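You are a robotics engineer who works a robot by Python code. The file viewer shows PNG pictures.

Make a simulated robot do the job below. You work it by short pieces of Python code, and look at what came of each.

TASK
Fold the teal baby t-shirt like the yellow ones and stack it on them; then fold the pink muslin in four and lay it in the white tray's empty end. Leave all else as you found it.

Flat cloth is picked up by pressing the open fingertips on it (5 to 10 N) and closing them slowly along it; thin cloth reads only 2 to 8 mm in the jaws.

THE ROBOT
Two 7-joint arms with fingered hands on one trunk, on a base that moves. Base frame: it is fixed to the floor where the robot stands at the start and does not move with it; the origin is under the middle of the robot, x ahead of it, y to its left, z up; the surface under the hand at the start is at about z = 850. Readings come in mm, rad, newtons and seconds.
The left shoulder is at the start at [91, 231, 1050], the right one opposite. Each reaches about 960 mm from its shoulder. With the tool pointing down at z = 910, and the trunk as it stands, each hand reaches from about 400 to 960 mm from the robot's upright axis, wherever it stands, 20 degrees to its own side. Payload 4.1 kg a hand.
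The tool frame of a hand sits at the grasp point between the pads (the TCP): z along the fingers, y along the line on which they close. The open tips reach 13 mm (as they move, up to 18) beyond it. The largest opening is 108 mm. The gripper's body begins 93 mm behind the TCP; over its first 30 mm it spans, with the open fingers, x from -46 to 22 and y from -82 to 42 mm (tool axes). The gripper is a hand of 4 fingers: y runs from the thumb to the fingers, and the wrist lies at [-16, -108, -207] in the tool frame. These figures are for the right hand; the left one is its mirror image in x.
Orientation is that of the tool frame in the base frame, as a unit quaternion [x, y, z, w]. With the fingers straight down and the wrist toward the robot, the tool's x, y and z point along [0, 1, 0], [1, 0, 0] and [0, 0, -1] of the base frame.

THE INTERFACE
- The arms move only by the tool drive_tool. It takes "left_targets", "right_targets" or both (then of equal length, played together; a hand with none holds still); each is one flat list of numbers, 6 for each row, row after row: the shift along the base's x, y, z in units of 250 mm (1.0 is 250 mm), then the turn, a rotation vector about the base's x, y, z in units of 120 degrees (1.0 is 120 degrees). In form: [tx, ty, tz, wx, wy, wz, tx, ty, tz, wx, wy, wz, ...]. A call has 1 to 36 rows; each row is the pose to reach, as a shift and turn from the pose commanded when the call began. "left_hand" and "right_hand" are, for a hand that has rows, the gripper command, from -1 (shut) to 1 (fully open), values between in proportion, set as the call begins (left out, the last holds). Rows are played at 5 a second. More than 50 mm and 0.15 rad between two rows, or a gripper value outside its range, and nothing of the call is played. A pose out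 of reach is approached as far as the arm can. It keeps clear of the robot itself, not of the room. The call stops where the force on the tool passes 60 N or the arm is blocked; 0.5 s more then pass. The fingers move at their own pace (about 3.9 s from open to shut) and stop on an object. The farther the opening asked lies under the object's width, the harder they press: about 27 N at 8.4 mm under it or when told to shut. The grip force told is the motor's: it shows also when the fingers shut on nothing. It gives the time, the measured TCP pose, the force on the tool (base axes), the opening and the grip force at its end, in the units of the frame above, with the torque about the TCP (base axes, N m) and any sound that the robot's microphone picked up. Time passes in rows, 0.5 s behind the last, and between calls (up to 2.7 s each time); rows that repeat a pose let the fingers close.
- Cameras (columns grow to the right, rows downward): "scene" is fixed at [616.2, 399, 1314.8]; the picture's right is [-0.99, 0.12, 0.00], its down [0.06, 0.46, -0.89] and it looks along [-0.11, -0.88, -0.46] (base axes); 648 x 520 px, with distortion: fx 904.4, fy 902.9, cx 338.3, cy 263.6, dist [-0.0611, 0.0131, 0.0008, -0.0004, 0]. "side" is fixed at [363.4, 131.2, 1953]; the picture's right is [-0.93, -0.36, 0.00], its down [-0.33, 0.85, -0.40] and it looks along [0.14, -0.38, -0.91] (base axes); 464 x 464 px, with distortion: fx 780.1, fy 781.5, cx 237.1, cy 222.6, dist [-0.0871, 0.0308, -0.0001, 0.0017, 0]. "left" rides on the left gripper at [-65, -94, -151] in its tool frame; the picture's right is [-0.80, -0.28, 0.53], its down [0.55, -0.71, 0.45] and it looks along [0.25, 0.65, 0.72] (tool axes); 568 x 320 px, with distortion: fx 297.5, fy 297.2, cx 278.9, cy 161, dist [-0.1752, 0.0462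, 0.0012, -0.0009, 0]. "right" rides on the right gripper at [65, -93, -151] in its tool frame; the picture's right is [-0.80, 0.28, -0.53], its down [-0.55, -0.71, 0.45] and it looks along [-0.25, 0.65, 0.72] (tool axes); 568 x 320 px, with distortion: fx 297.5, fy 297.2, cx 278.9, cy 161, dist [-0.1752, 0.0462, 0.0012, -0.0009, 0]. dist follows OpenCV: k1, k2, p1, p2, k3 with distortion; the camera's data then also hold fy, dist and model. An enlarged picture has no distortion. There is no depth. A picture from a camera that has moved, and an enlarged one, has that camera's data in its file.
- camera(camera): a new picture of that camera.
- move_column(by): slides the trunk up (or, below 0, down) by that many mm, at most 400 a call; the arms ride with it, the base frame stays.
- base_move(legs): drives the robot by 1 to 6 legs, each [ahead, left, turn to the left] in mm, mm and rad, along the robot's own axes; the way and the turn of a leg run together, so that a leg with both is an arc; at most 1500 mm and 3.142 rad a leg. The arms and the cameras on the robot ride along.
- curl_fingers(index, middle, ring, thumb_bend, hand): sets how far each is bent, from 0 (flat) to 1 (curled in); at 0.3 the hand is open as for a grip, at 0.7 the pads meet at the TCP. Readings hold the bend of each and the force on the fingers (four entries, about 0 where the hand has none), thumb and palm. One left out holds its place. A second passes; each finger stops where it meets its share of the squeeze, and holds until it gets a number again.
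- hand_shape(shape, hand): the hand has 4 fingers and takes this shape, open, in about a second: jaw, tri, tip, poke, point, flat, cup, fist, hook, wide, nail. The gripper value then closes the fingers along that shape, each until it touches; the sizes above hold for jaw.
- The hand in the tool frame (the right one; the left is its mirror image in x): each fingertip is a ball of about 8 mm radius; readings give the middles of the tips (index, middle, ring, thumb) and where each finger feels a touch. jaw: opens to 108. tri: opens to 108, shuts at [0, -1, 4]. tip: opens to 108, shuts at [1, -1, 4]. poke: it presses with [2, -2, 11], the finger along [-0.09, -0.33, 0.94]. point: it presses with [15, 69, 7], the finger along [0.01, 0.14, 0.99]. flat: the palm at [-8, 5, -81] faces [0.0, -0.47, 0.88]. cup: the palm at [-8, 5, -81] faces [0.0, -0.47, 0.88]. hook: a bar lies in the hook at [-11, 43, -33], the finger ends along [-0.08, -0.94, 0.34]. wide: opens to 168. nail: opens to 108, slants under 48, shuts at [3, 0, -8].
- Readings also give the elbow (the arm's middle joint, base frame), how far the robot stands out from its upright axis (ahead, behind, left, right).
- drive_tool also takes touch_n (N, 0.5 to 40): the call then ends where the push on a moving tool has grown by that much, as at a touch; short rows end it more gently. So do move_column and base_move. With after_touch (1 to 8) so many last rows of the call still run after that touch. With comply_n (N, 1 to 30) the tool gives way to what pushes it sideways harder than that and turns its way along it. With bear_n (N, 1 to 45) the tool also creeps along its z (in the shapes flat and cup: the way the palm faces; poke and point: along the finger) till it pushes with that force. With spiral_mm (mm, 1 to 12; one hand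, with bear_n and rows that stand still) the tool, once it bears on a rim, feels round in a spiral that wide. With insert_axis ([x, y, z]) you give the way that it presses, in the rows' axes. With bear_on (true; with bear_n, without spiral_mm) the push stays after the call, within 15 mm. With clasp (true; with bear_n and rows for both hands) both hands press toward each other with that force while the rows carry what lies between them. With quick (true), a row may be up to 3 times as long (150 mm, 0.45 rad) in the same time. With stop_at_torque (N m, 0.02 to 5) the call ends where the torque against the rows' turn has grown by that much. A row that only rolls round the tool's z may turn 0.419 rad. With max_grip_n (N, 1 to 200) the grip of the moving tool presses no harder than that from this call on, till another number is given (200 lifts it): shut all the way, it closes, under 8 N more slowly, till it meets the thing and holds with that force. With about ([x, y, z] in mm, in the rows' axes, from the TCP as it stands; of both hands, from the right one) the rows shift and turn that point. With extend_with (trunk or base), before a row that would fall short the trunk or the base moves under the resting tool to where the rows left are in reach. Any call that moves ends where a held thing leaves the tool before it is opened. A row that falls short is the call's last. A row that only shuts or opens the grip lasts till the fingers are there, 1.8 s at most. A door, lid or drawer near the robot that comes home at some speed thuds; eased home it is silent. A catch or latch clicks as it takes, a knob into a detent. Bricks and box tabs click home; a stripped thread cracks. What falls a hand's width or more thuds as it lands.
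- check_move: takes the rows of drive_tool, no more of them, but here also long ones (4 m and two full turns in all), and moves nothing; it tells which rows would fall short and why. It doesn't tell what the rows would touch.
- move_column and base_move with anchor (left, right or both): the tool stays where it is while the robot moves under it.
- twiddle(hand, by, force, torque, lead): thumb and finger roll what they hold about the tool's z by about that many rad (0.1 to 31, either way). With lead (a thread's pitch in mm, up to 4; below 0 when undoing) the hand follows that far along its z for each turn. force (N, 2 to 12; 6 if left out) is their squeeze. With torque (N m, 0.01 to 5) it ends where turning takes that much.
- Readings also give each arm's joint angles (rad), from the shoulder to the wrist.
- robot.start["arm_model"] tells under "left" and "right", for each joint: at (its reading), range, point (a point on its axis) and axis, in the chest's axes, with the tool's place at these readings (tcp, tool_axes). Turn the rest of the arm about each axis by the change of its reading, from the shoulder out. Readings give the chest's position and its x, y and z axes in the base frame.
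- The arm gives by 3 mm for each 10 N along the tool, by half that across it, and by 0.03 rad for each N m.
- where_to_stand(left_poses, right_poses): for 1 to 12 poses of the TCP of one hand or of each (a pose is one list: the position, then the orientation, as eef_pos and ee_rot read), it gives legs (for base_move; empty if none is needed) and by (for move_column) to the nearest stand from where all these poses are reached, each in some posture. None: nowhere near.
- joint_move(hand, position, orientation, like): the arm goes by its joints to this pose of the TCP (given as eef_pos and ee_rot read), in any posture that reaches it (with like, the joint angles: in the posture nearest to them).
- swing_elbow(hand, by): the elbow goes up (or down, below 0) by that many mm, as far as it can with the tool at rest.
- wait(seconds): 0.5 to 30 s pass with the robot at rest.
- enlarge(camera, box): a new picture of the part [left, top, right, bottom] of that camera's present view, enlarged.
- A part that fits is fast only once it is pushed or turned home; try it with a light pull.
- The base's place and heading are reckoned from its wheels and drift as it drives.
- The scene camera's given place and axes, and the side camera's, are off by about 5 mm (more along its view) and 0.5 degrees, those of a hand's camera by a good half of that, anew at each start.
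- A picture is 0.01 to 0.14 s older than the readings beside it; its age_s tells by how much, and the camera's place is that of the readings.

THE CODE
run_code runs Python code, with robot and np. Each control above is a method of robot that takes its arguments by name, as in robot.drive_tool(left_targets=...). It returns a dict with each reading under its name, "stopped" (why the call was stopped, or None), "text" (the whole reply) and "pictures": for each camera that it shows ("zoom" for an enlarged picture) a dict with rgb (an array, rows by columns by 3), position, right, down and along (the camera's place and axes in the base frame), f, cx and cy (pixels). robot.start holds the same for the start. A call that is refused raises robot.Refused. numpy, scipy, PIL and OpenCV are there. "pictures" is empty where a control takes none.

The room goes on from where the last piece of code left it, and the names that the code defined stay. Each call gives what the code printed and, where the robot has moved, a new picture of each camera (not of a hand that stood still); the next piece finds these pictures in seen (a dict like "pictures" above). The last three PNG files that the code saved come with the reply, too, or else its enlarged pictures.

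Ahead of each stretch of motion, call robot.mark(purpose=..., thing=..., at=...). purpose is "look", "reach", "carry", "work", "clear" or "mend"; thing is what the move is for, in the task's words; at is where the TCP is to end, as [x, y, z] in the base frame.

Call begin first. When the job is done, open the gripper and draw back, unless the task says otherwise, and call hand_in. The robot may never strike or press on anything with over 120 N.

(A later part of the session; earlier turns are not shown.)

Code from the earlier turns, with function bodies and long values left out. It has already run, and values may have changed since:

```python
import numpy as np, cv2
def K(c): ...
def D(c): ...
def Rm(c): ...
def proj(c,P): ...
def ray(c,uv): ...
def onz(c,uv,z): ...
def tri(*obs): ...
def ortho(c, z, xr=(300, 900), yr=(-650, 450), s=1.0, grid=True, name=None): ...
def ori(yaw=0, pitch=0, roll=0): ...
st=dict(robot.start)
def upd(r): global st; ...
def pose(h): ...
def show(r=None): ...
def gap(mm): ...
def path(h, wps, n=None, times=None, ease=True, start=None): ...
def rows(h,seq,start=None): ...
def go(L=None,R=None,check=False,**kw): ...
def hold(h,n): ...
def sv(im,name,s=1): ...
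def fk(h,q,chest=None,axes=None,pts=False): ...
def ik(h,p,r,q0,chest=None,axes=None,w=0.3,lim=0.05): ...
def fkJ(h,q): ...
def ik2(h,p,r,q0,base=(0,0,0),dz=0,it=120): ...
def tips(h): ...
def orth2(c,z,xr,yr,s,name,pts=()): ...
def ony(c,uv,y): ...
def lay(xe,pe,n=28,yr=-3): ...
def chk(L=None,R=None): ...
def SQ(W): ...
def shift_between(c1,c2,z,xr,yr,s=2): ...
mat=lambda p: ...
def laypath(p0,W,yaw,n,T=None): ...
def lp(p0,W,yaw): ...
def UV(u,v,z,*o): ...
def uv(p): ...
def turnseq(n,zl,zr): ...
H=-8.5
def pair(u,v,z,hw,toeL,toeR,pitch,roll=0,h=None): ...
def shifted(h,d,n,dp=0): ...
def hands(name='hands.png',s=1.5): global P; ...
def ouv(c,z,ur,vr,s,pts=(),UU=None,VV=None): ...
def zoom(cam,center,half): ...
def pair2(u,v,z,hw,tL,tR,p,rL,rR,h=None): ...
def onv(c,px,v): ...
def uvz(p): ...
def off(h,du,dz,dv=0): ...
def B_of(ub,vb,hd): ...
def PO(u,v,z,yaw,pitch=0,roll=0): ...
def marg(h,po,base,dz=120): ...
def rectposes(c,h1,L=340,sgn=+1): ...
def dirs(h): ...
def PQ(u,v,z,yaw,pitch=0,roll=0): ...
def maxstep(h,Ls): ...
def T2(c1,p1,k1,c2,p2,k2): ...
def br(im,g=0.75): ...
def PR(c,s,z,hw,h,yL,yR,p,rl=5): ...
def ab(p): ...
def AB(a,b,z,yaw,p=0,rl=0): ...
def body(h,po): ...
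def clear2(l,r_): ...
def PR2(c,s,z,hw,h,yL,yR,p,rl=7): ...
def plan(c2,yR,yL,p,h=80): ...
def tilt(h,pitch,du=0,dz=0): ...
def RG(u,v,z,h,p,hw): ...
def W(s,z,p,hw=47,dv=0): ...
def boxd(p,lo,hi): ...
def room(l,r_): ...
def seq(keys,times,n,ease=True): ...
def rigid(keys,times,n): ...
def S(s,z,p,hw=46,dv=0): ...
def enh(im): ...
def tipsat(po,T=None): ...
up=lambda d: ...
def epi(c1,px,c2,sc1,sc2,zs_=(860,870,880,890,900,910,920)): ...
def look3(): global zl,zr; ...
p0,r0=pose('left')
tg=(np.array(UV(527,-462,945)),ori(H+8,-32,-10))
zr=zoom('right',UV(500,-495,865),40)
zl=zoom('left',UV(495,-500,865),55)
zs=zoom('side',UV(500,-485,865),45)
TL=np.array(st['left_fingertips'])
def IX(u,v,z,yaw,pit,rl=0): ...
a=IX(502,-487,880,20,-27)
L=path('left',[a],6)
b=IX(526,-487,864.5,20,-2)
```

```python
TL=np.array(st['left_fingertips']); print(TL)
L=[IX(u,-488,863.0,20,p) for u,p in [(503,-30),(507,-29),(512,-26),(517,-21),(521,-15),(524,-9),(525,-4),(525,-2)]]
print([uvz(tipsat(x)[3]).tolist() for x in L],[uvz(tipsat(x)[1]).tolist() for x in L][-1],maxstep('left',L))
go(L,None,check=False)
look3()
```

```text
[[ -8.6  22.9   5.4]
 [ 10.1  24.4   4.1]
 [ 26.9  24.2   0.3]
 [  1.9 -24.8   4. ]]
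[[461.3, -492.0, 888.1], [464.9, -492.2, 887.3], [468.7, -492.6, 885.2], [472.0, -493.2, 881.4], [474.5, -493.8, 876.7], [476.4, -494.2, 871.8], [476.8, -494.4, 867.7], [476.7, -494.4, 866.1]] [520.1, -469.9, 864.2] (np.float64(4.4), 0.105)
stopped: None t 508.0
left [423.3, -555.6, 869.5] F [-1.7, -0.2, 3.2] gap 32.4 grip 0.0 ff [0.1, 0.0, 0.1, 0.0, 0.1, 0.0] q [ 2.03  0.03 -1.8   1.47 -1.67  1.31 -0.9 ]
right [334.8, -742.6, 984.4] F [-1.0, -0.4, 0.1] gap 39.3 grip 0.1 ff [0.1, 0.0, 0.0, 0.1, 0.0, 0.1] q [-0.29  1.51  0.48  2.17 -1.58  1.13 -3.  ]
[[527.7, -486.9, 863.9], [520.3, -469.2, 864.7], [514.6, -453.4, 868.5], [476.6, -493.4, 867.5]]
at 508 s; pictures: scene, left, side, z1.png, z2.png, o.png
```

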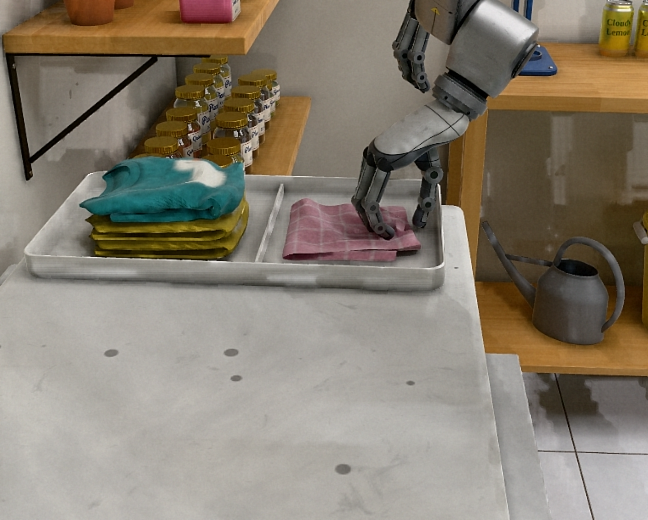

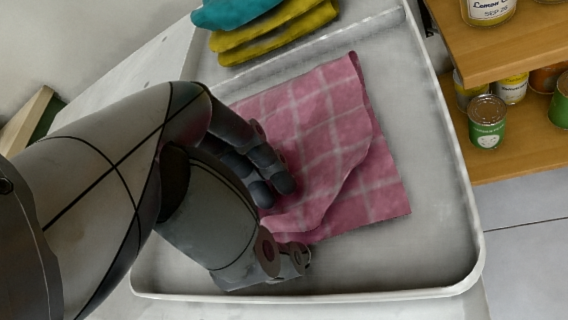

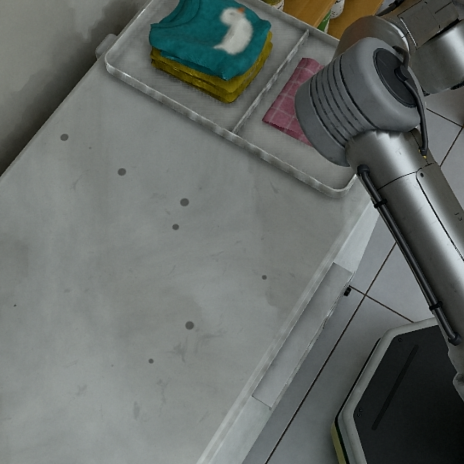

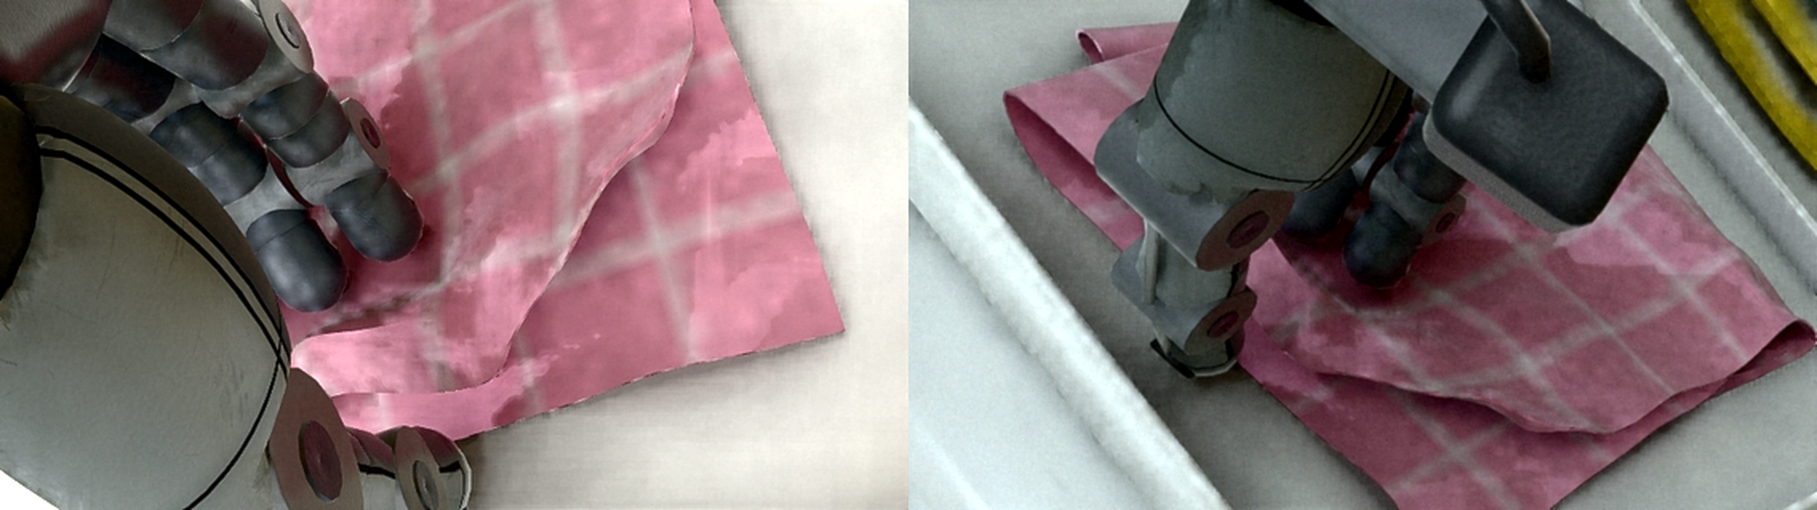

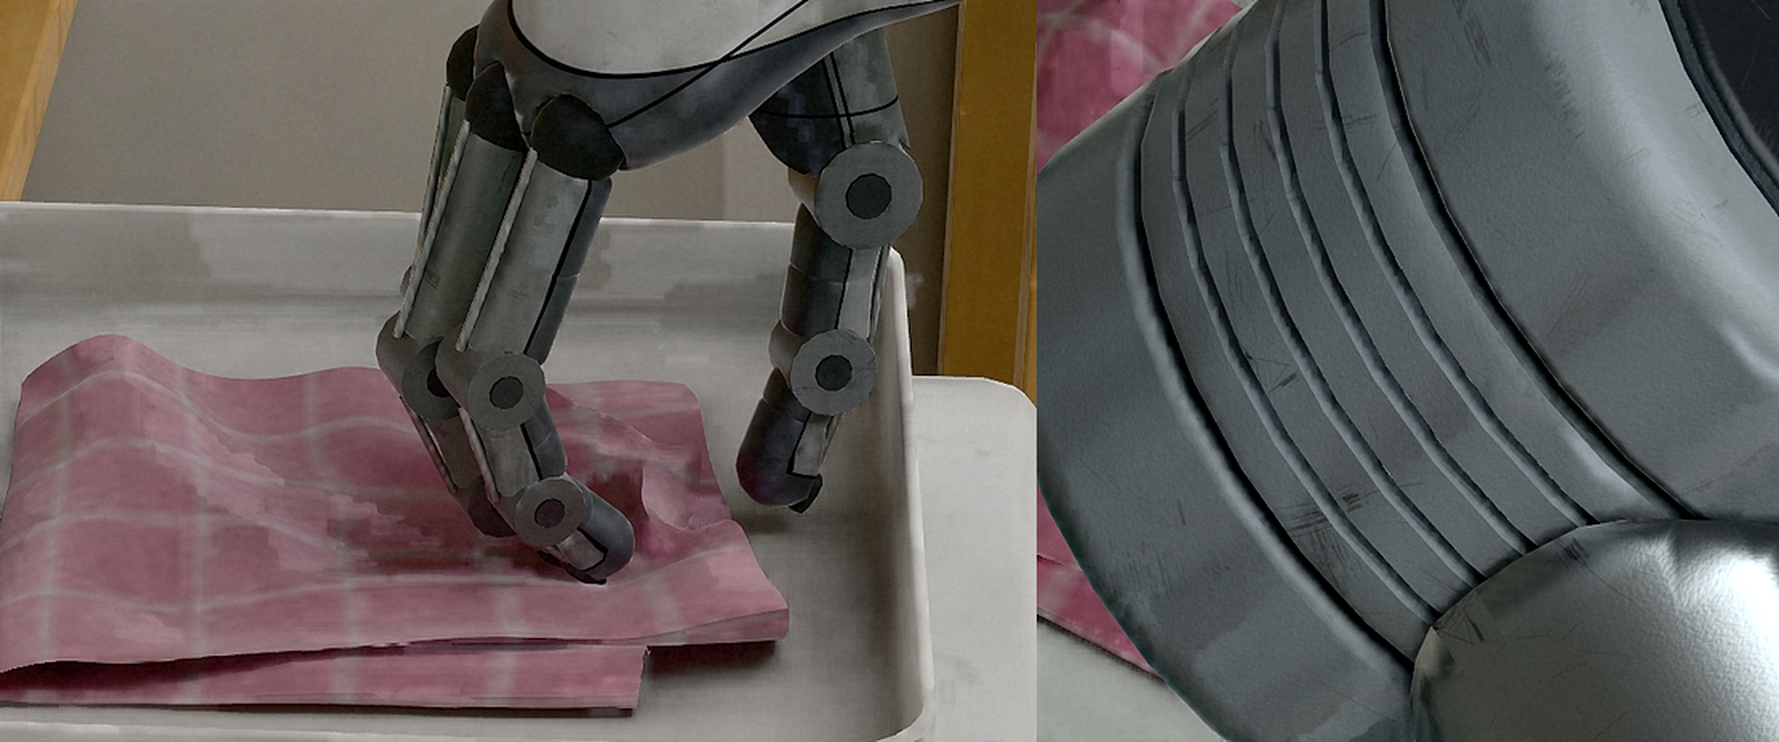

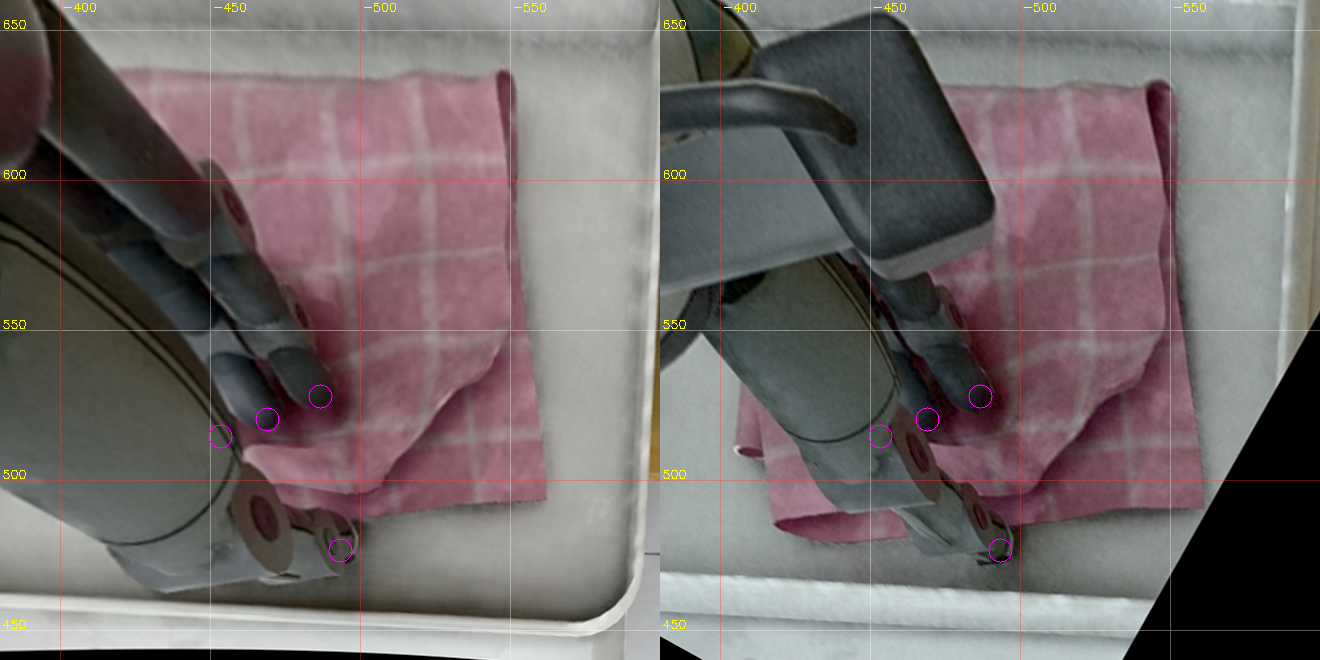

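```python
p0,r0=pose('left'); yv=r0.apply([0,1,0]); yv[2]=0; yv/=np.linalg.norm(yv)
L=[(p0+yv*d,r0) for d in (4,7,10,12.5,14,14,14,14)]
robot.mark(purpose='mend',thing="pink muslin (top layer's tucked corner)",at=[float(x) for x in UV(545,-455,895)])
go(L,None,left_hand=-1,max_grip_n=9)
print([uvz(t).tolist() for t in tips('left')])
if st['left_gripper_force']>4:
    p1,r1=pose('left')
    L=path('left',[(np.array(UV(526,-473,888)),ori(H+32,-8,0)),(np.array(UV(545,-455,895)),ori(H+52,-20,0))],8)
    print(chk(L,None),room(L[-1],pose('right')))
    go(L,None)
look3()
```

```text
stopped: None t 510.1
left [436.9, -553.3, 869.2] F [0.4, -0.3, 4.8] gap 0.0 grip 9.2 ff [0.0, 0.0, 0.0, 0.0, 0.0, 0.1] q [ 2.02  0.04 -1.81  1.46 -1.68  1.3  -0.93]
right [334.8, -742.9, 984.2] F [-0.9, -0.5, 0.0] gap 39.3 grip 0.0 ff [0.0, 0.0, 0.0, 0.0, 0.1, 0.0] q [-0.29  1.51  0.48  2.17 -1.58  1.13 -3.  ]
[[519.2, -489.7, 864.1], [512.1, -472.4, 864.5], [504.5, -456.6, 868.7], [505.7, -487.1, 865.6]]
every row is in reach {'stack': 83, 'shelf': 113, 'divider': 58, 'nrim': 70, 'lrim': 32, 'rrim': 112}
stopped: None t 512.3
left [471.6, -530.8, 894.3] F [-0.4, 0.1, -0.5] gap 0.0 grip 9.2 ff [0.0, 0.0, 0.0, 0.0, 0.0, 0.1] q [ 1.88  0.22 -1.74  1.32 -1.39  1.38 -0.8 ]
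right [334.9, -742.9, 984.3] F [-0.6, -0.5, -0.3] gap 39.3 grip 0.0 ff [0.1, 0.1, 0.1, 0.0, 0.0, 0.1] q [-0.29  1.5   0.49  2.17 -1.58  1.13 -3.  ]
[[553.3, -459.1, 888.5], [536.4, -449.7, 889.9], [523.0, -438.4, 894.0], [540.9, -463.8, 894.3]]
at 512 s; pictures: scene, left, side, z1.png, z2.png, o.png
```

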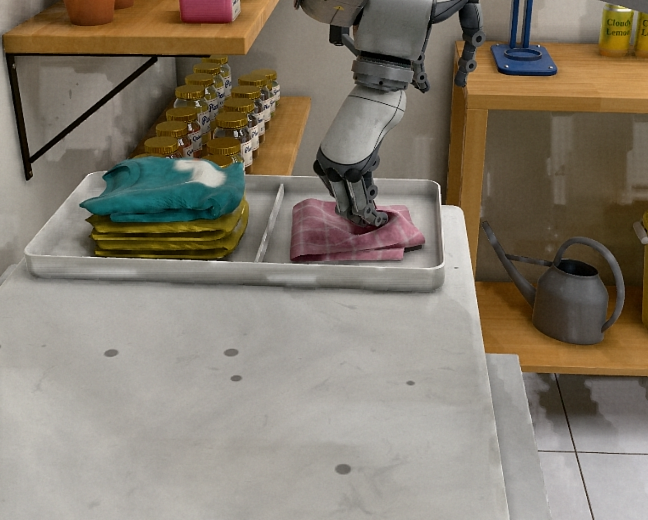

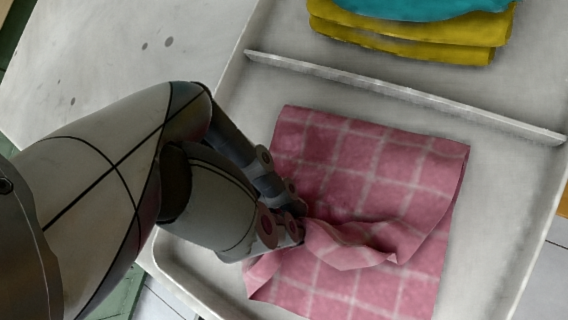

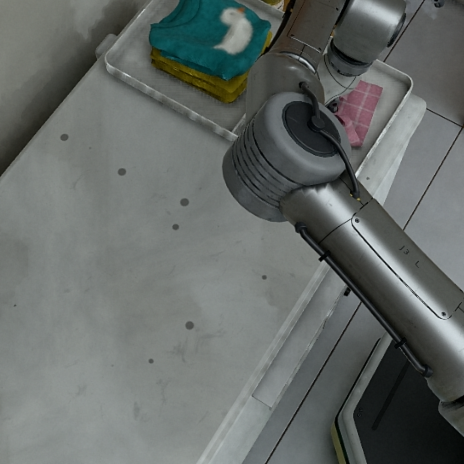

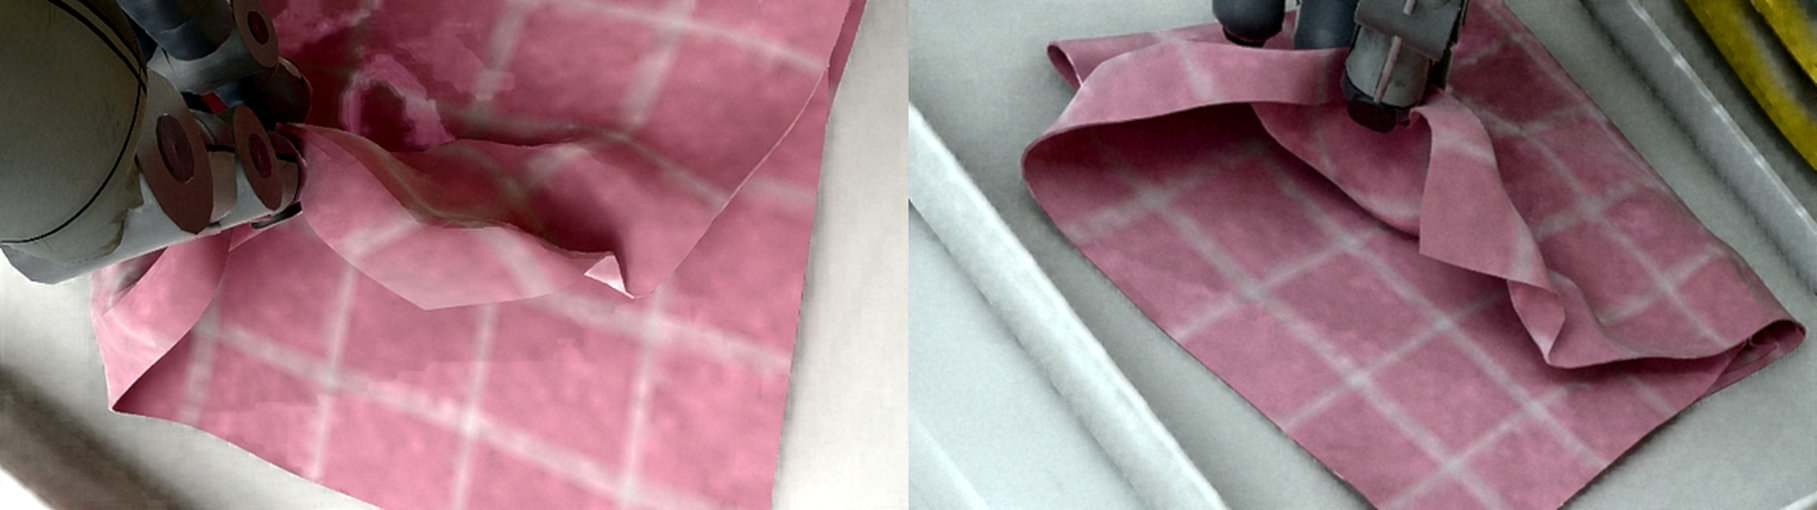

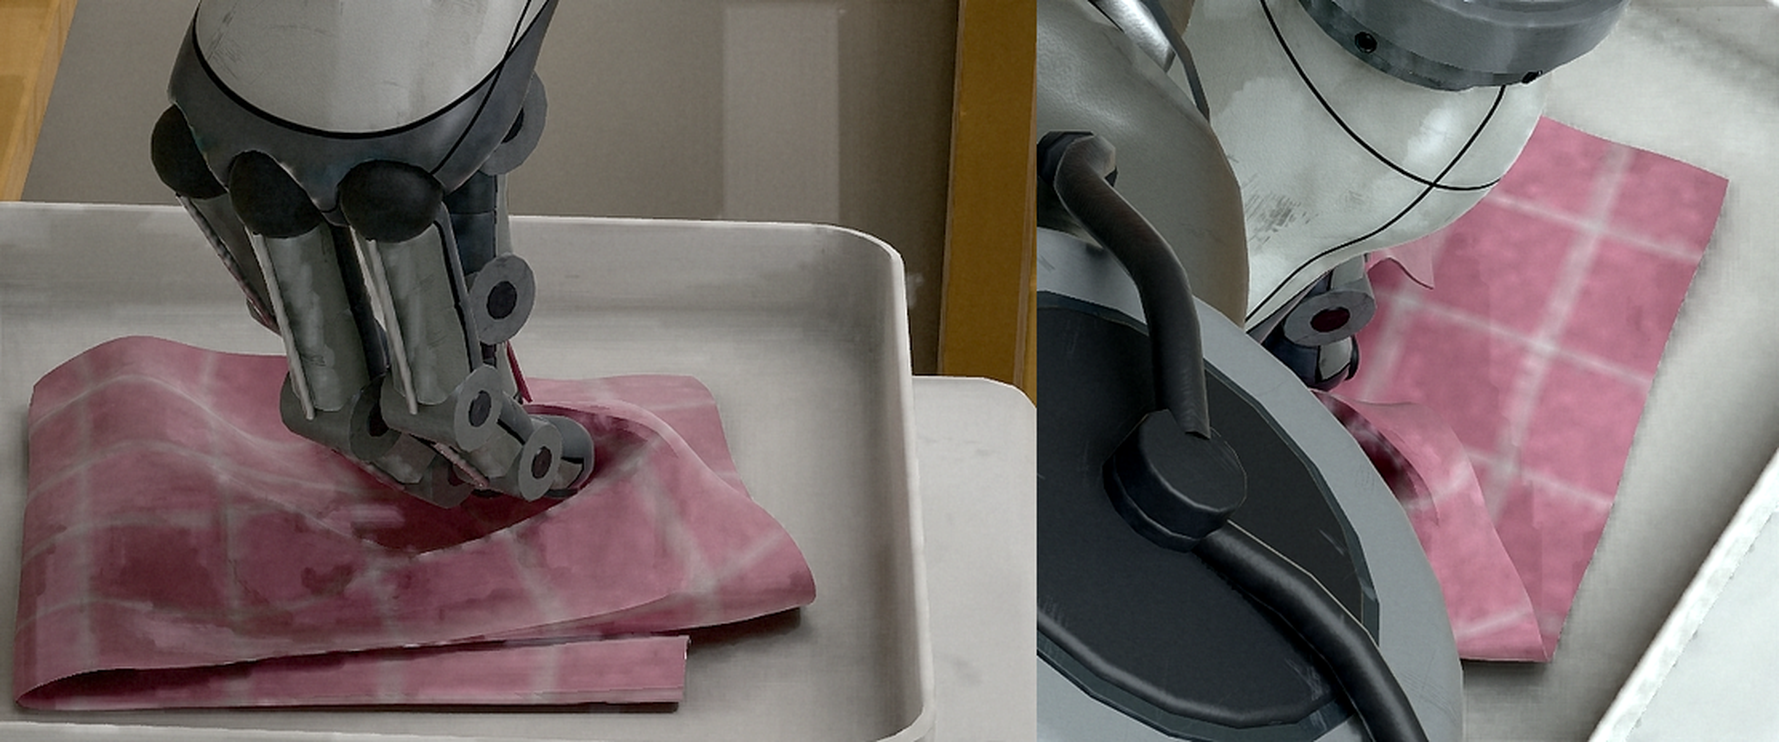

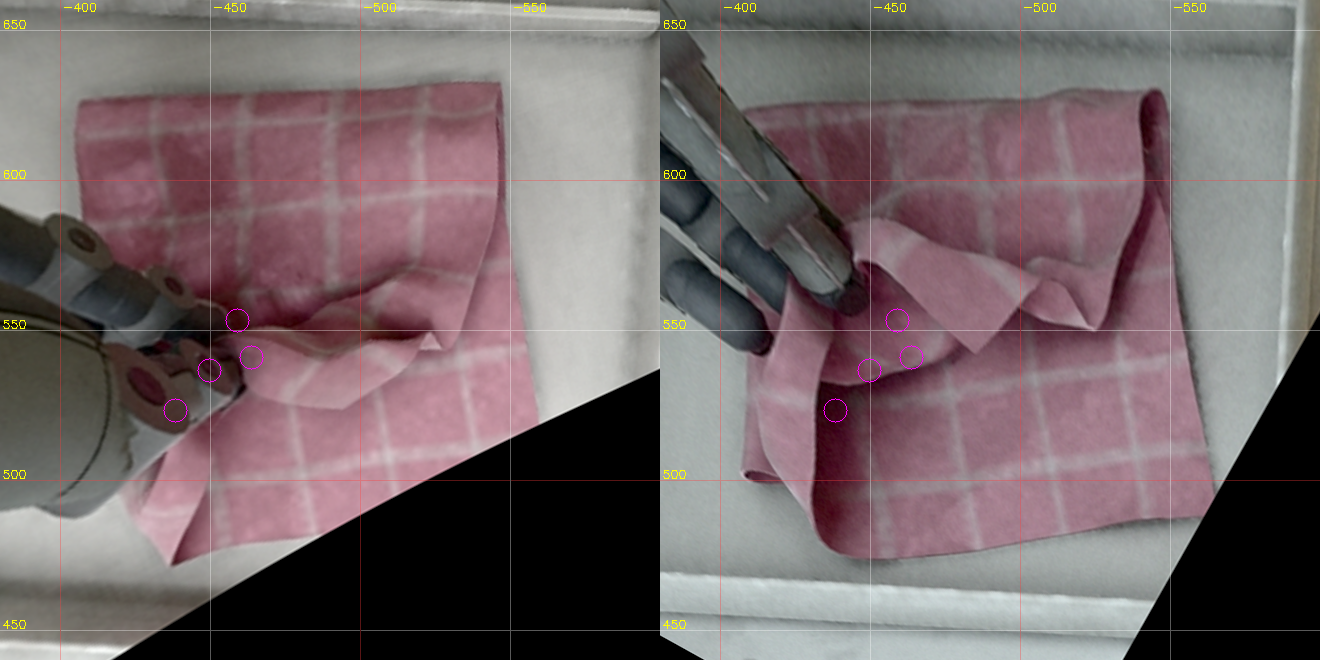

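```python
p,e=tri((zl,np.array([[425,308]])/1.6),(zr,np.array([[1420-909,252]])/1.6)); print('tip',uvz(p),np.round(e,1))
p,e=tri((zl,np.array([[636,296]])/1.6),(zr,np.array([[1548-909,362]])/1.6)); print('right end',uvz(p),np.round(e,1))
p,e=tri((zl,np.array([[550,295]])/1.6),(zr,np.array([[1507-909,275]])/1.6)); print('row1 at edge',uvz(p),np.round(e,1))
tg=(np.array(UV(553,-455,885)),ori(H+50,-36,6))
L=path('left',[tg],4)
print(chk(L,None),room(tg,pose('right')),maxstep('left',L))
def BP(h,po,B): return [uvz(po[0]+po[1].apply(b)).tolist() for b in B]
print(BP('left',tg,[(27,55,-35),(10,55,-35),(-9,55,-35),(27,60,-85),(27,30,-9),(-9,30,-9)]))
if chk(L,None).startswith('every row'):
    go(L,None)
    look3()
```

```text
tip [ 528.3 -496.7  876.7] [0.3 0.3]
right end [ 544.6 -528.7  865.5] [0.7 0.7]
row1 at edge [ 540.2 -514.3  881.7] [2.5 2.5]
every row is in reach {'stack': 55, 'shelf': 97, 'divider': 35, 'nrim': 76, 'lrim': 20, 'rrim': 112} (np.float64(3.7), 0.093)
[[578.1, -389.1, 883.1], [590.3, -400.7, 881.7], [604.1, -413.8, 880.1], [603.4, -366.9, 920.4], [553.2, -414.5, 876.9], [579.2, -439.2, 873.8]]
stopped: None t 513.6
left [479.3, -531.4, 884.4] F [-0.4, 0.4, 0.0] gap 0.0 grip 8.8 ff [0.1, 0.0, 0.1, 0.1, 0.1, 0.0] q [ 1.72  0.29 -1.65  1.22 -1.28  1.34 -1.11]
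right [334.8, -742.8, 984.3] F [-0.5, 0.0, -0.6] gap 39.3 grip 0.0 ff [0.1, 0.1, 0.1, 0.1, 0.1, 0.0] q [-0.29  1.5   0.49  2.17 -1.58  1.13 -3.  ]
[[559.0, -460.2, 877.7], [544.2, -448.2, 880.4], [532.4, -436.0, 886.4], [548.2, -462.7, 886.9]]
at 514 s; pictures: scene, left, side, z1.png, z2.png, o.png
```

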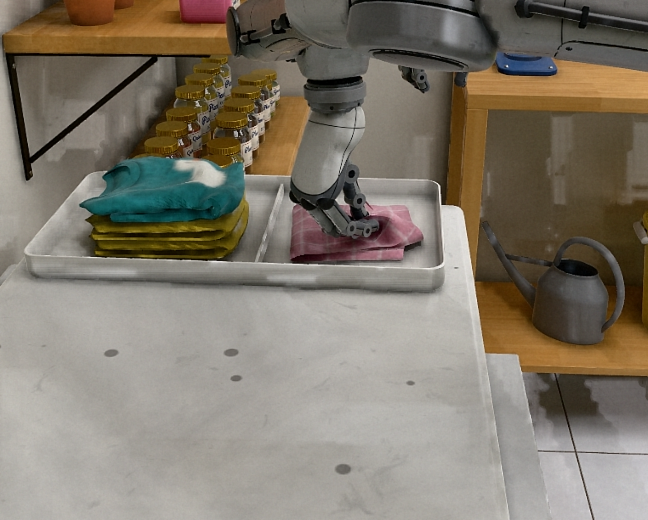

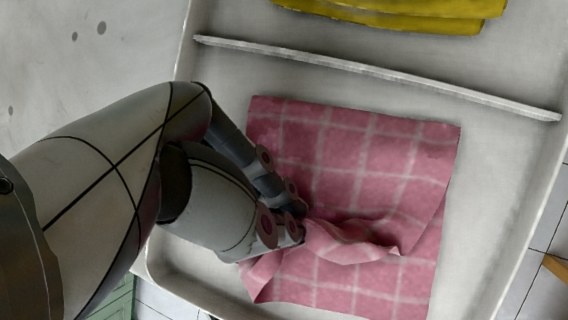

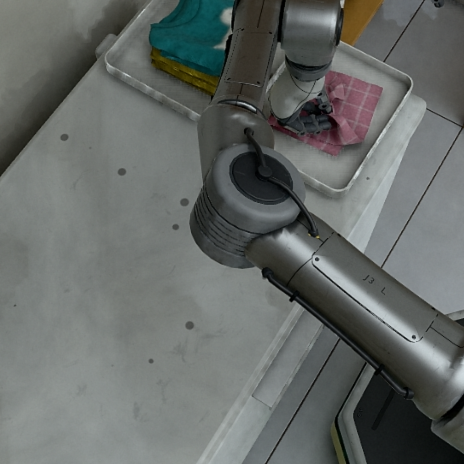

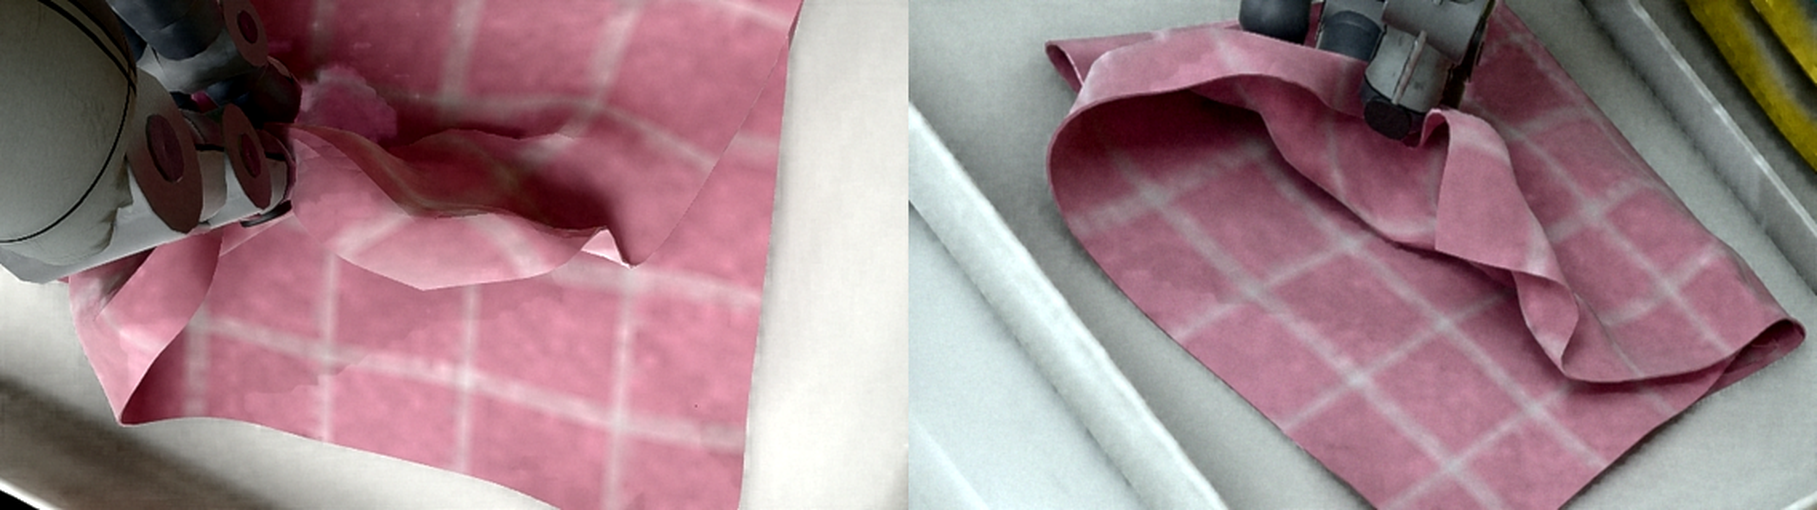

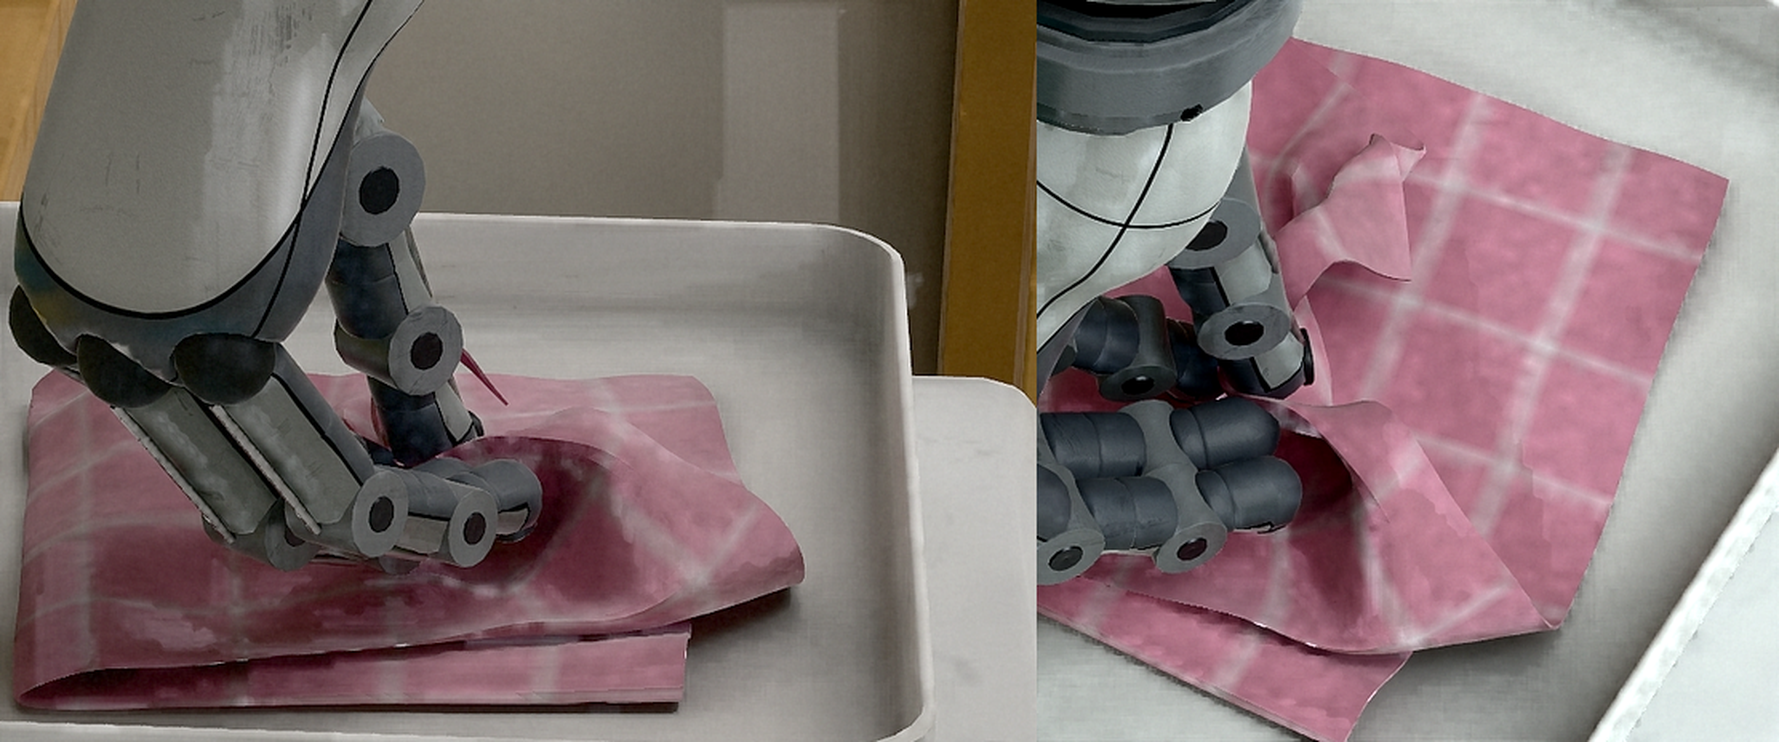

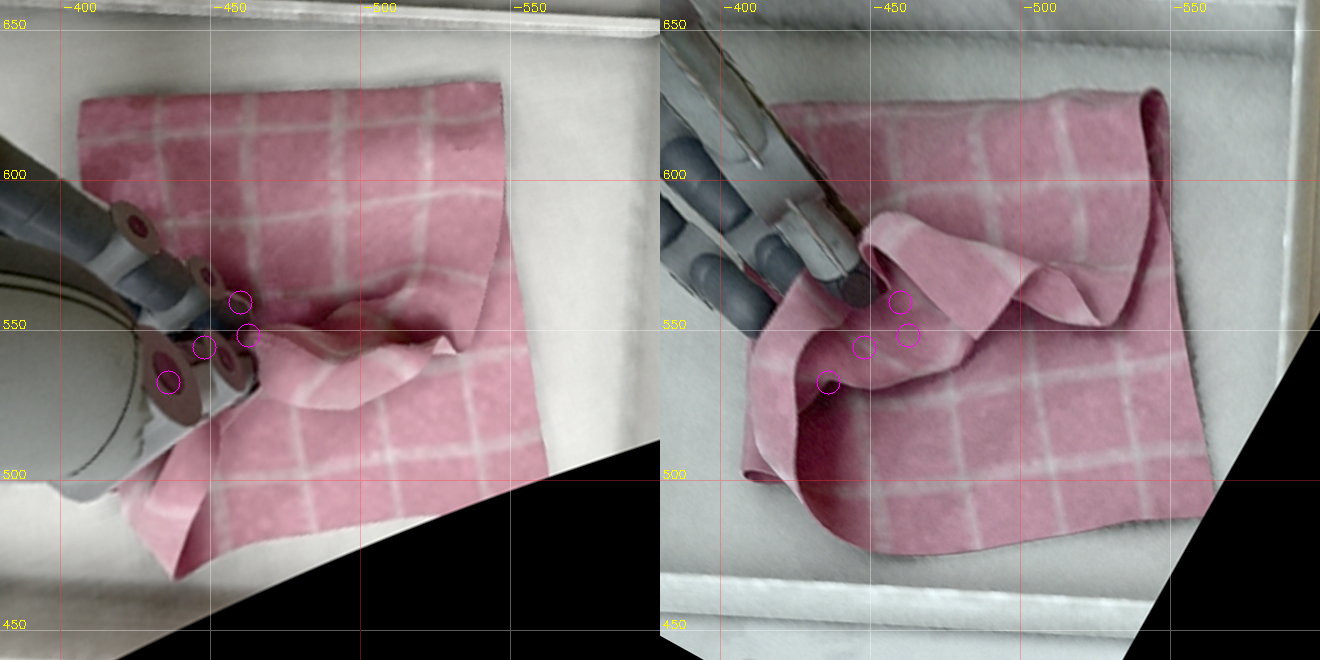

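```python
p,e=tri((zl,np.array([[424,289]])/1.6),(zr,np.array([[1436-909,247]])/1.6)); print('tip',uvz(p),np.round(e,1))
p,e=tri((zl,np.array([[527,273]])/1.6),(zr,np.array([[1515-909,268]])/1.6)); print('row1 at edge',uvz(p),np.round(e,1))
p,e=tri((zl,np.array([[335,252]])/1.6),(zr,np.array([[1447-909,140]])/1.6)); print('col4 at edge',uvz(p),np.round(e,1))
p,e=tri((zl,np.array([[415,210]])/1.6),(zr,np.array([[1508-909,165]])/1.6)); print('r1c4',uvz(p),np.round(e,1))
robot.mark(purpose='mend',thing="pink muslin (hold the corner's tip with a finger)",at=[float(x) for x in UV(560,-492,868)])
upd(robot.hand_shape(shape='poke',hand='right'))
TR=np.array(st['right_fingertips']); print(TR)
def FG(u,v,z,yaw=10,pit=22,rl=18):
    r_=ori(H+yaw,pit,rl); return (np.array(UV(u,v,z))-r_.apply(TR[0]),r_)
for yaw,pit,rl in [(10,22,18),(0,22,15),(20,20,15),(10,12,18)]:
    a=FG(563,-490,866,yaw,pit,rl); b=FG(499,-538,865,yaw,pit,rl); c=FG(525,-497,897,yaw,pit,rl)
    print(yaw,pit,rl,chk(None,[c,a,b])[:250],round(clear2(pose('left'),a)),[uvz(t).tolist() for t in tipsat(b,TR)],room(pose('left'),b))
```

```text
tip [ 532.7 -497.2  877. ] [0.6 0.6]
row1 at edge [ 543.4 -512.4  881.5] [1.8 1.8]
col4 at edge [ 542.4 -482.1  893.7] [0.1 0.1]
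r1c4 [ 553.2 -492.5  892.3] [0.9 0.9]
[[  2.6   5.3   5. ]
 [ -9.   -4.7 -45.7]
 [-27.9  -7.8 -55.8]
 [  6.9  -0.3 -42.9]]
10 22 18 every row is in reach 4 [[499.0, -538.0, 865.0], [478.1, -568.8, 902.6], [477.5, -590.3, 905.0], [478.5, -552.5, 906.4]] {'stack': 56, 'shelf': 98, 'divider': 35, 'nrim': 6, 'lrim': 19, 'rrim': 25}
0 22 15 every row is in reach 3 [[499.0, -538.0, 865.0], [472.5, -562.3, 903.9], [467.8, -583.2, 907.2], [476.1, -546.3, 906.8]] {'stack': 56, 'shelf': 98, 'divider': 35, 'nrim': 9, 'lrim': 19, 'rrim': 30}
20 20 15 every row is in reach 5 [[499.0, -538.0, 865.0], [483.7, -569.5, 904.8], [486.6, -590.6, 908.3], [481.7, -553.1, 907.6]] {'stack': 56, 'shelf': 98, 'divider': 35, 'nrim': 8, 'lrim': 19, 'rrim': 20}
10 12 18 every row is in reach 4 [[499.0, -538.0, 865.0], [484.9, -567.6, 906.6], [484.8, -589.1, 909.6], [485.9, -551.2, 909.7]] {'stack': 56, 'shelf': 98, 'divider': 35, 'nrim': 16, 'lrim': 19, 'rrim': 28}
at 515 s; pictures: scene, right, side
```

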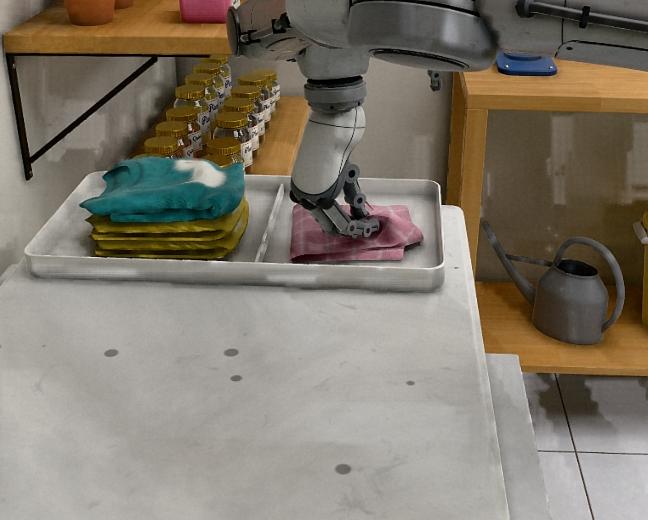

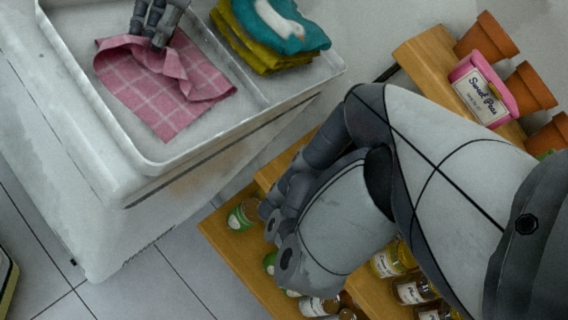

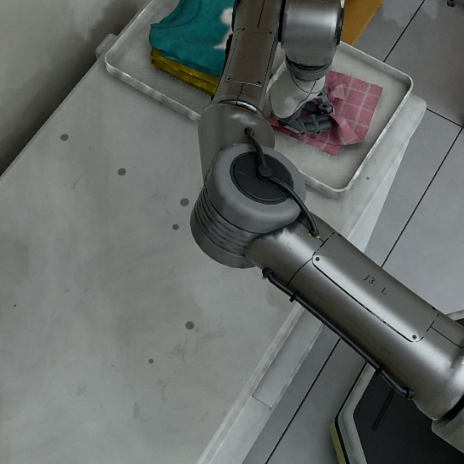

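```python
def FG(u,v,z,yaw=12,pit=14,rl=18):
    r_=ori(H+yaw,pit,rl); return (np.array(UV(u,v,z))-r_.apply(TR[0]),r_)
R=path('right',[FG(495,-535,935),FG(531,-500,902),FG(551,-493,884)],14,times=[7,11,14])
print(chk(None,R),[round(clear2(pose('left'),b)) for b in R],maxstep('right',R),st['right_elbow'])
if chk(None,R).startswith('every row'):
    go(None,R)
    print(uvz(tips('right')[0]))
    def look4():
        global zr,zl
        hands()
        zr=zoom('right',UV(540,-490,868),70); zl=zoom('left',UV(540,-500,870),70)
        sv(np.hstack([enh(zl['rgb']),enh(zr['rgb'])]),'z1.png',1.6)
        sv(np.hstack([br(zoom('scene',UV(540,-490,875),70)['rgb'],0.8)[:464],enh(zoom('side',UV(535,-490,870),45)['rgb'])]),'z2.png',1.6)
    look4()
```

```text
every row is in reach [166, 151, 134, 115, 92, 71, 53, 35, 20, 14, 13, 9, 6, 4] (np.float64(26.0), 0.073) [-67.0, -916.0, 1130.0]
stopped: None t 518.5
left [479.3, -531.5, 884.5] F [0.4, 0.3, -0.1] gap 0.0 grip 8.7 ff [0.0, 0.0, 0.0, 0.0, 0.0, 0.0] q [ 1.72  0.29 -1.65  1.22 -1.28  1.34 -1.11]
right [465.8, -573.3, 886.4] F [-3.8, -1.7, 0.0] gap 0.0 grip 0.1 ff [0.0, 0.1, 0.1, 0.0, 0.0, 0.0] q [ 0.32  1.09 -0.3   2.21 -2.2   0.96 -2.43]
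[ 546.5 -493.7  883.8]
at 518 s; pictures: scene, right, side, hands.png, z1.png, z2.png
```

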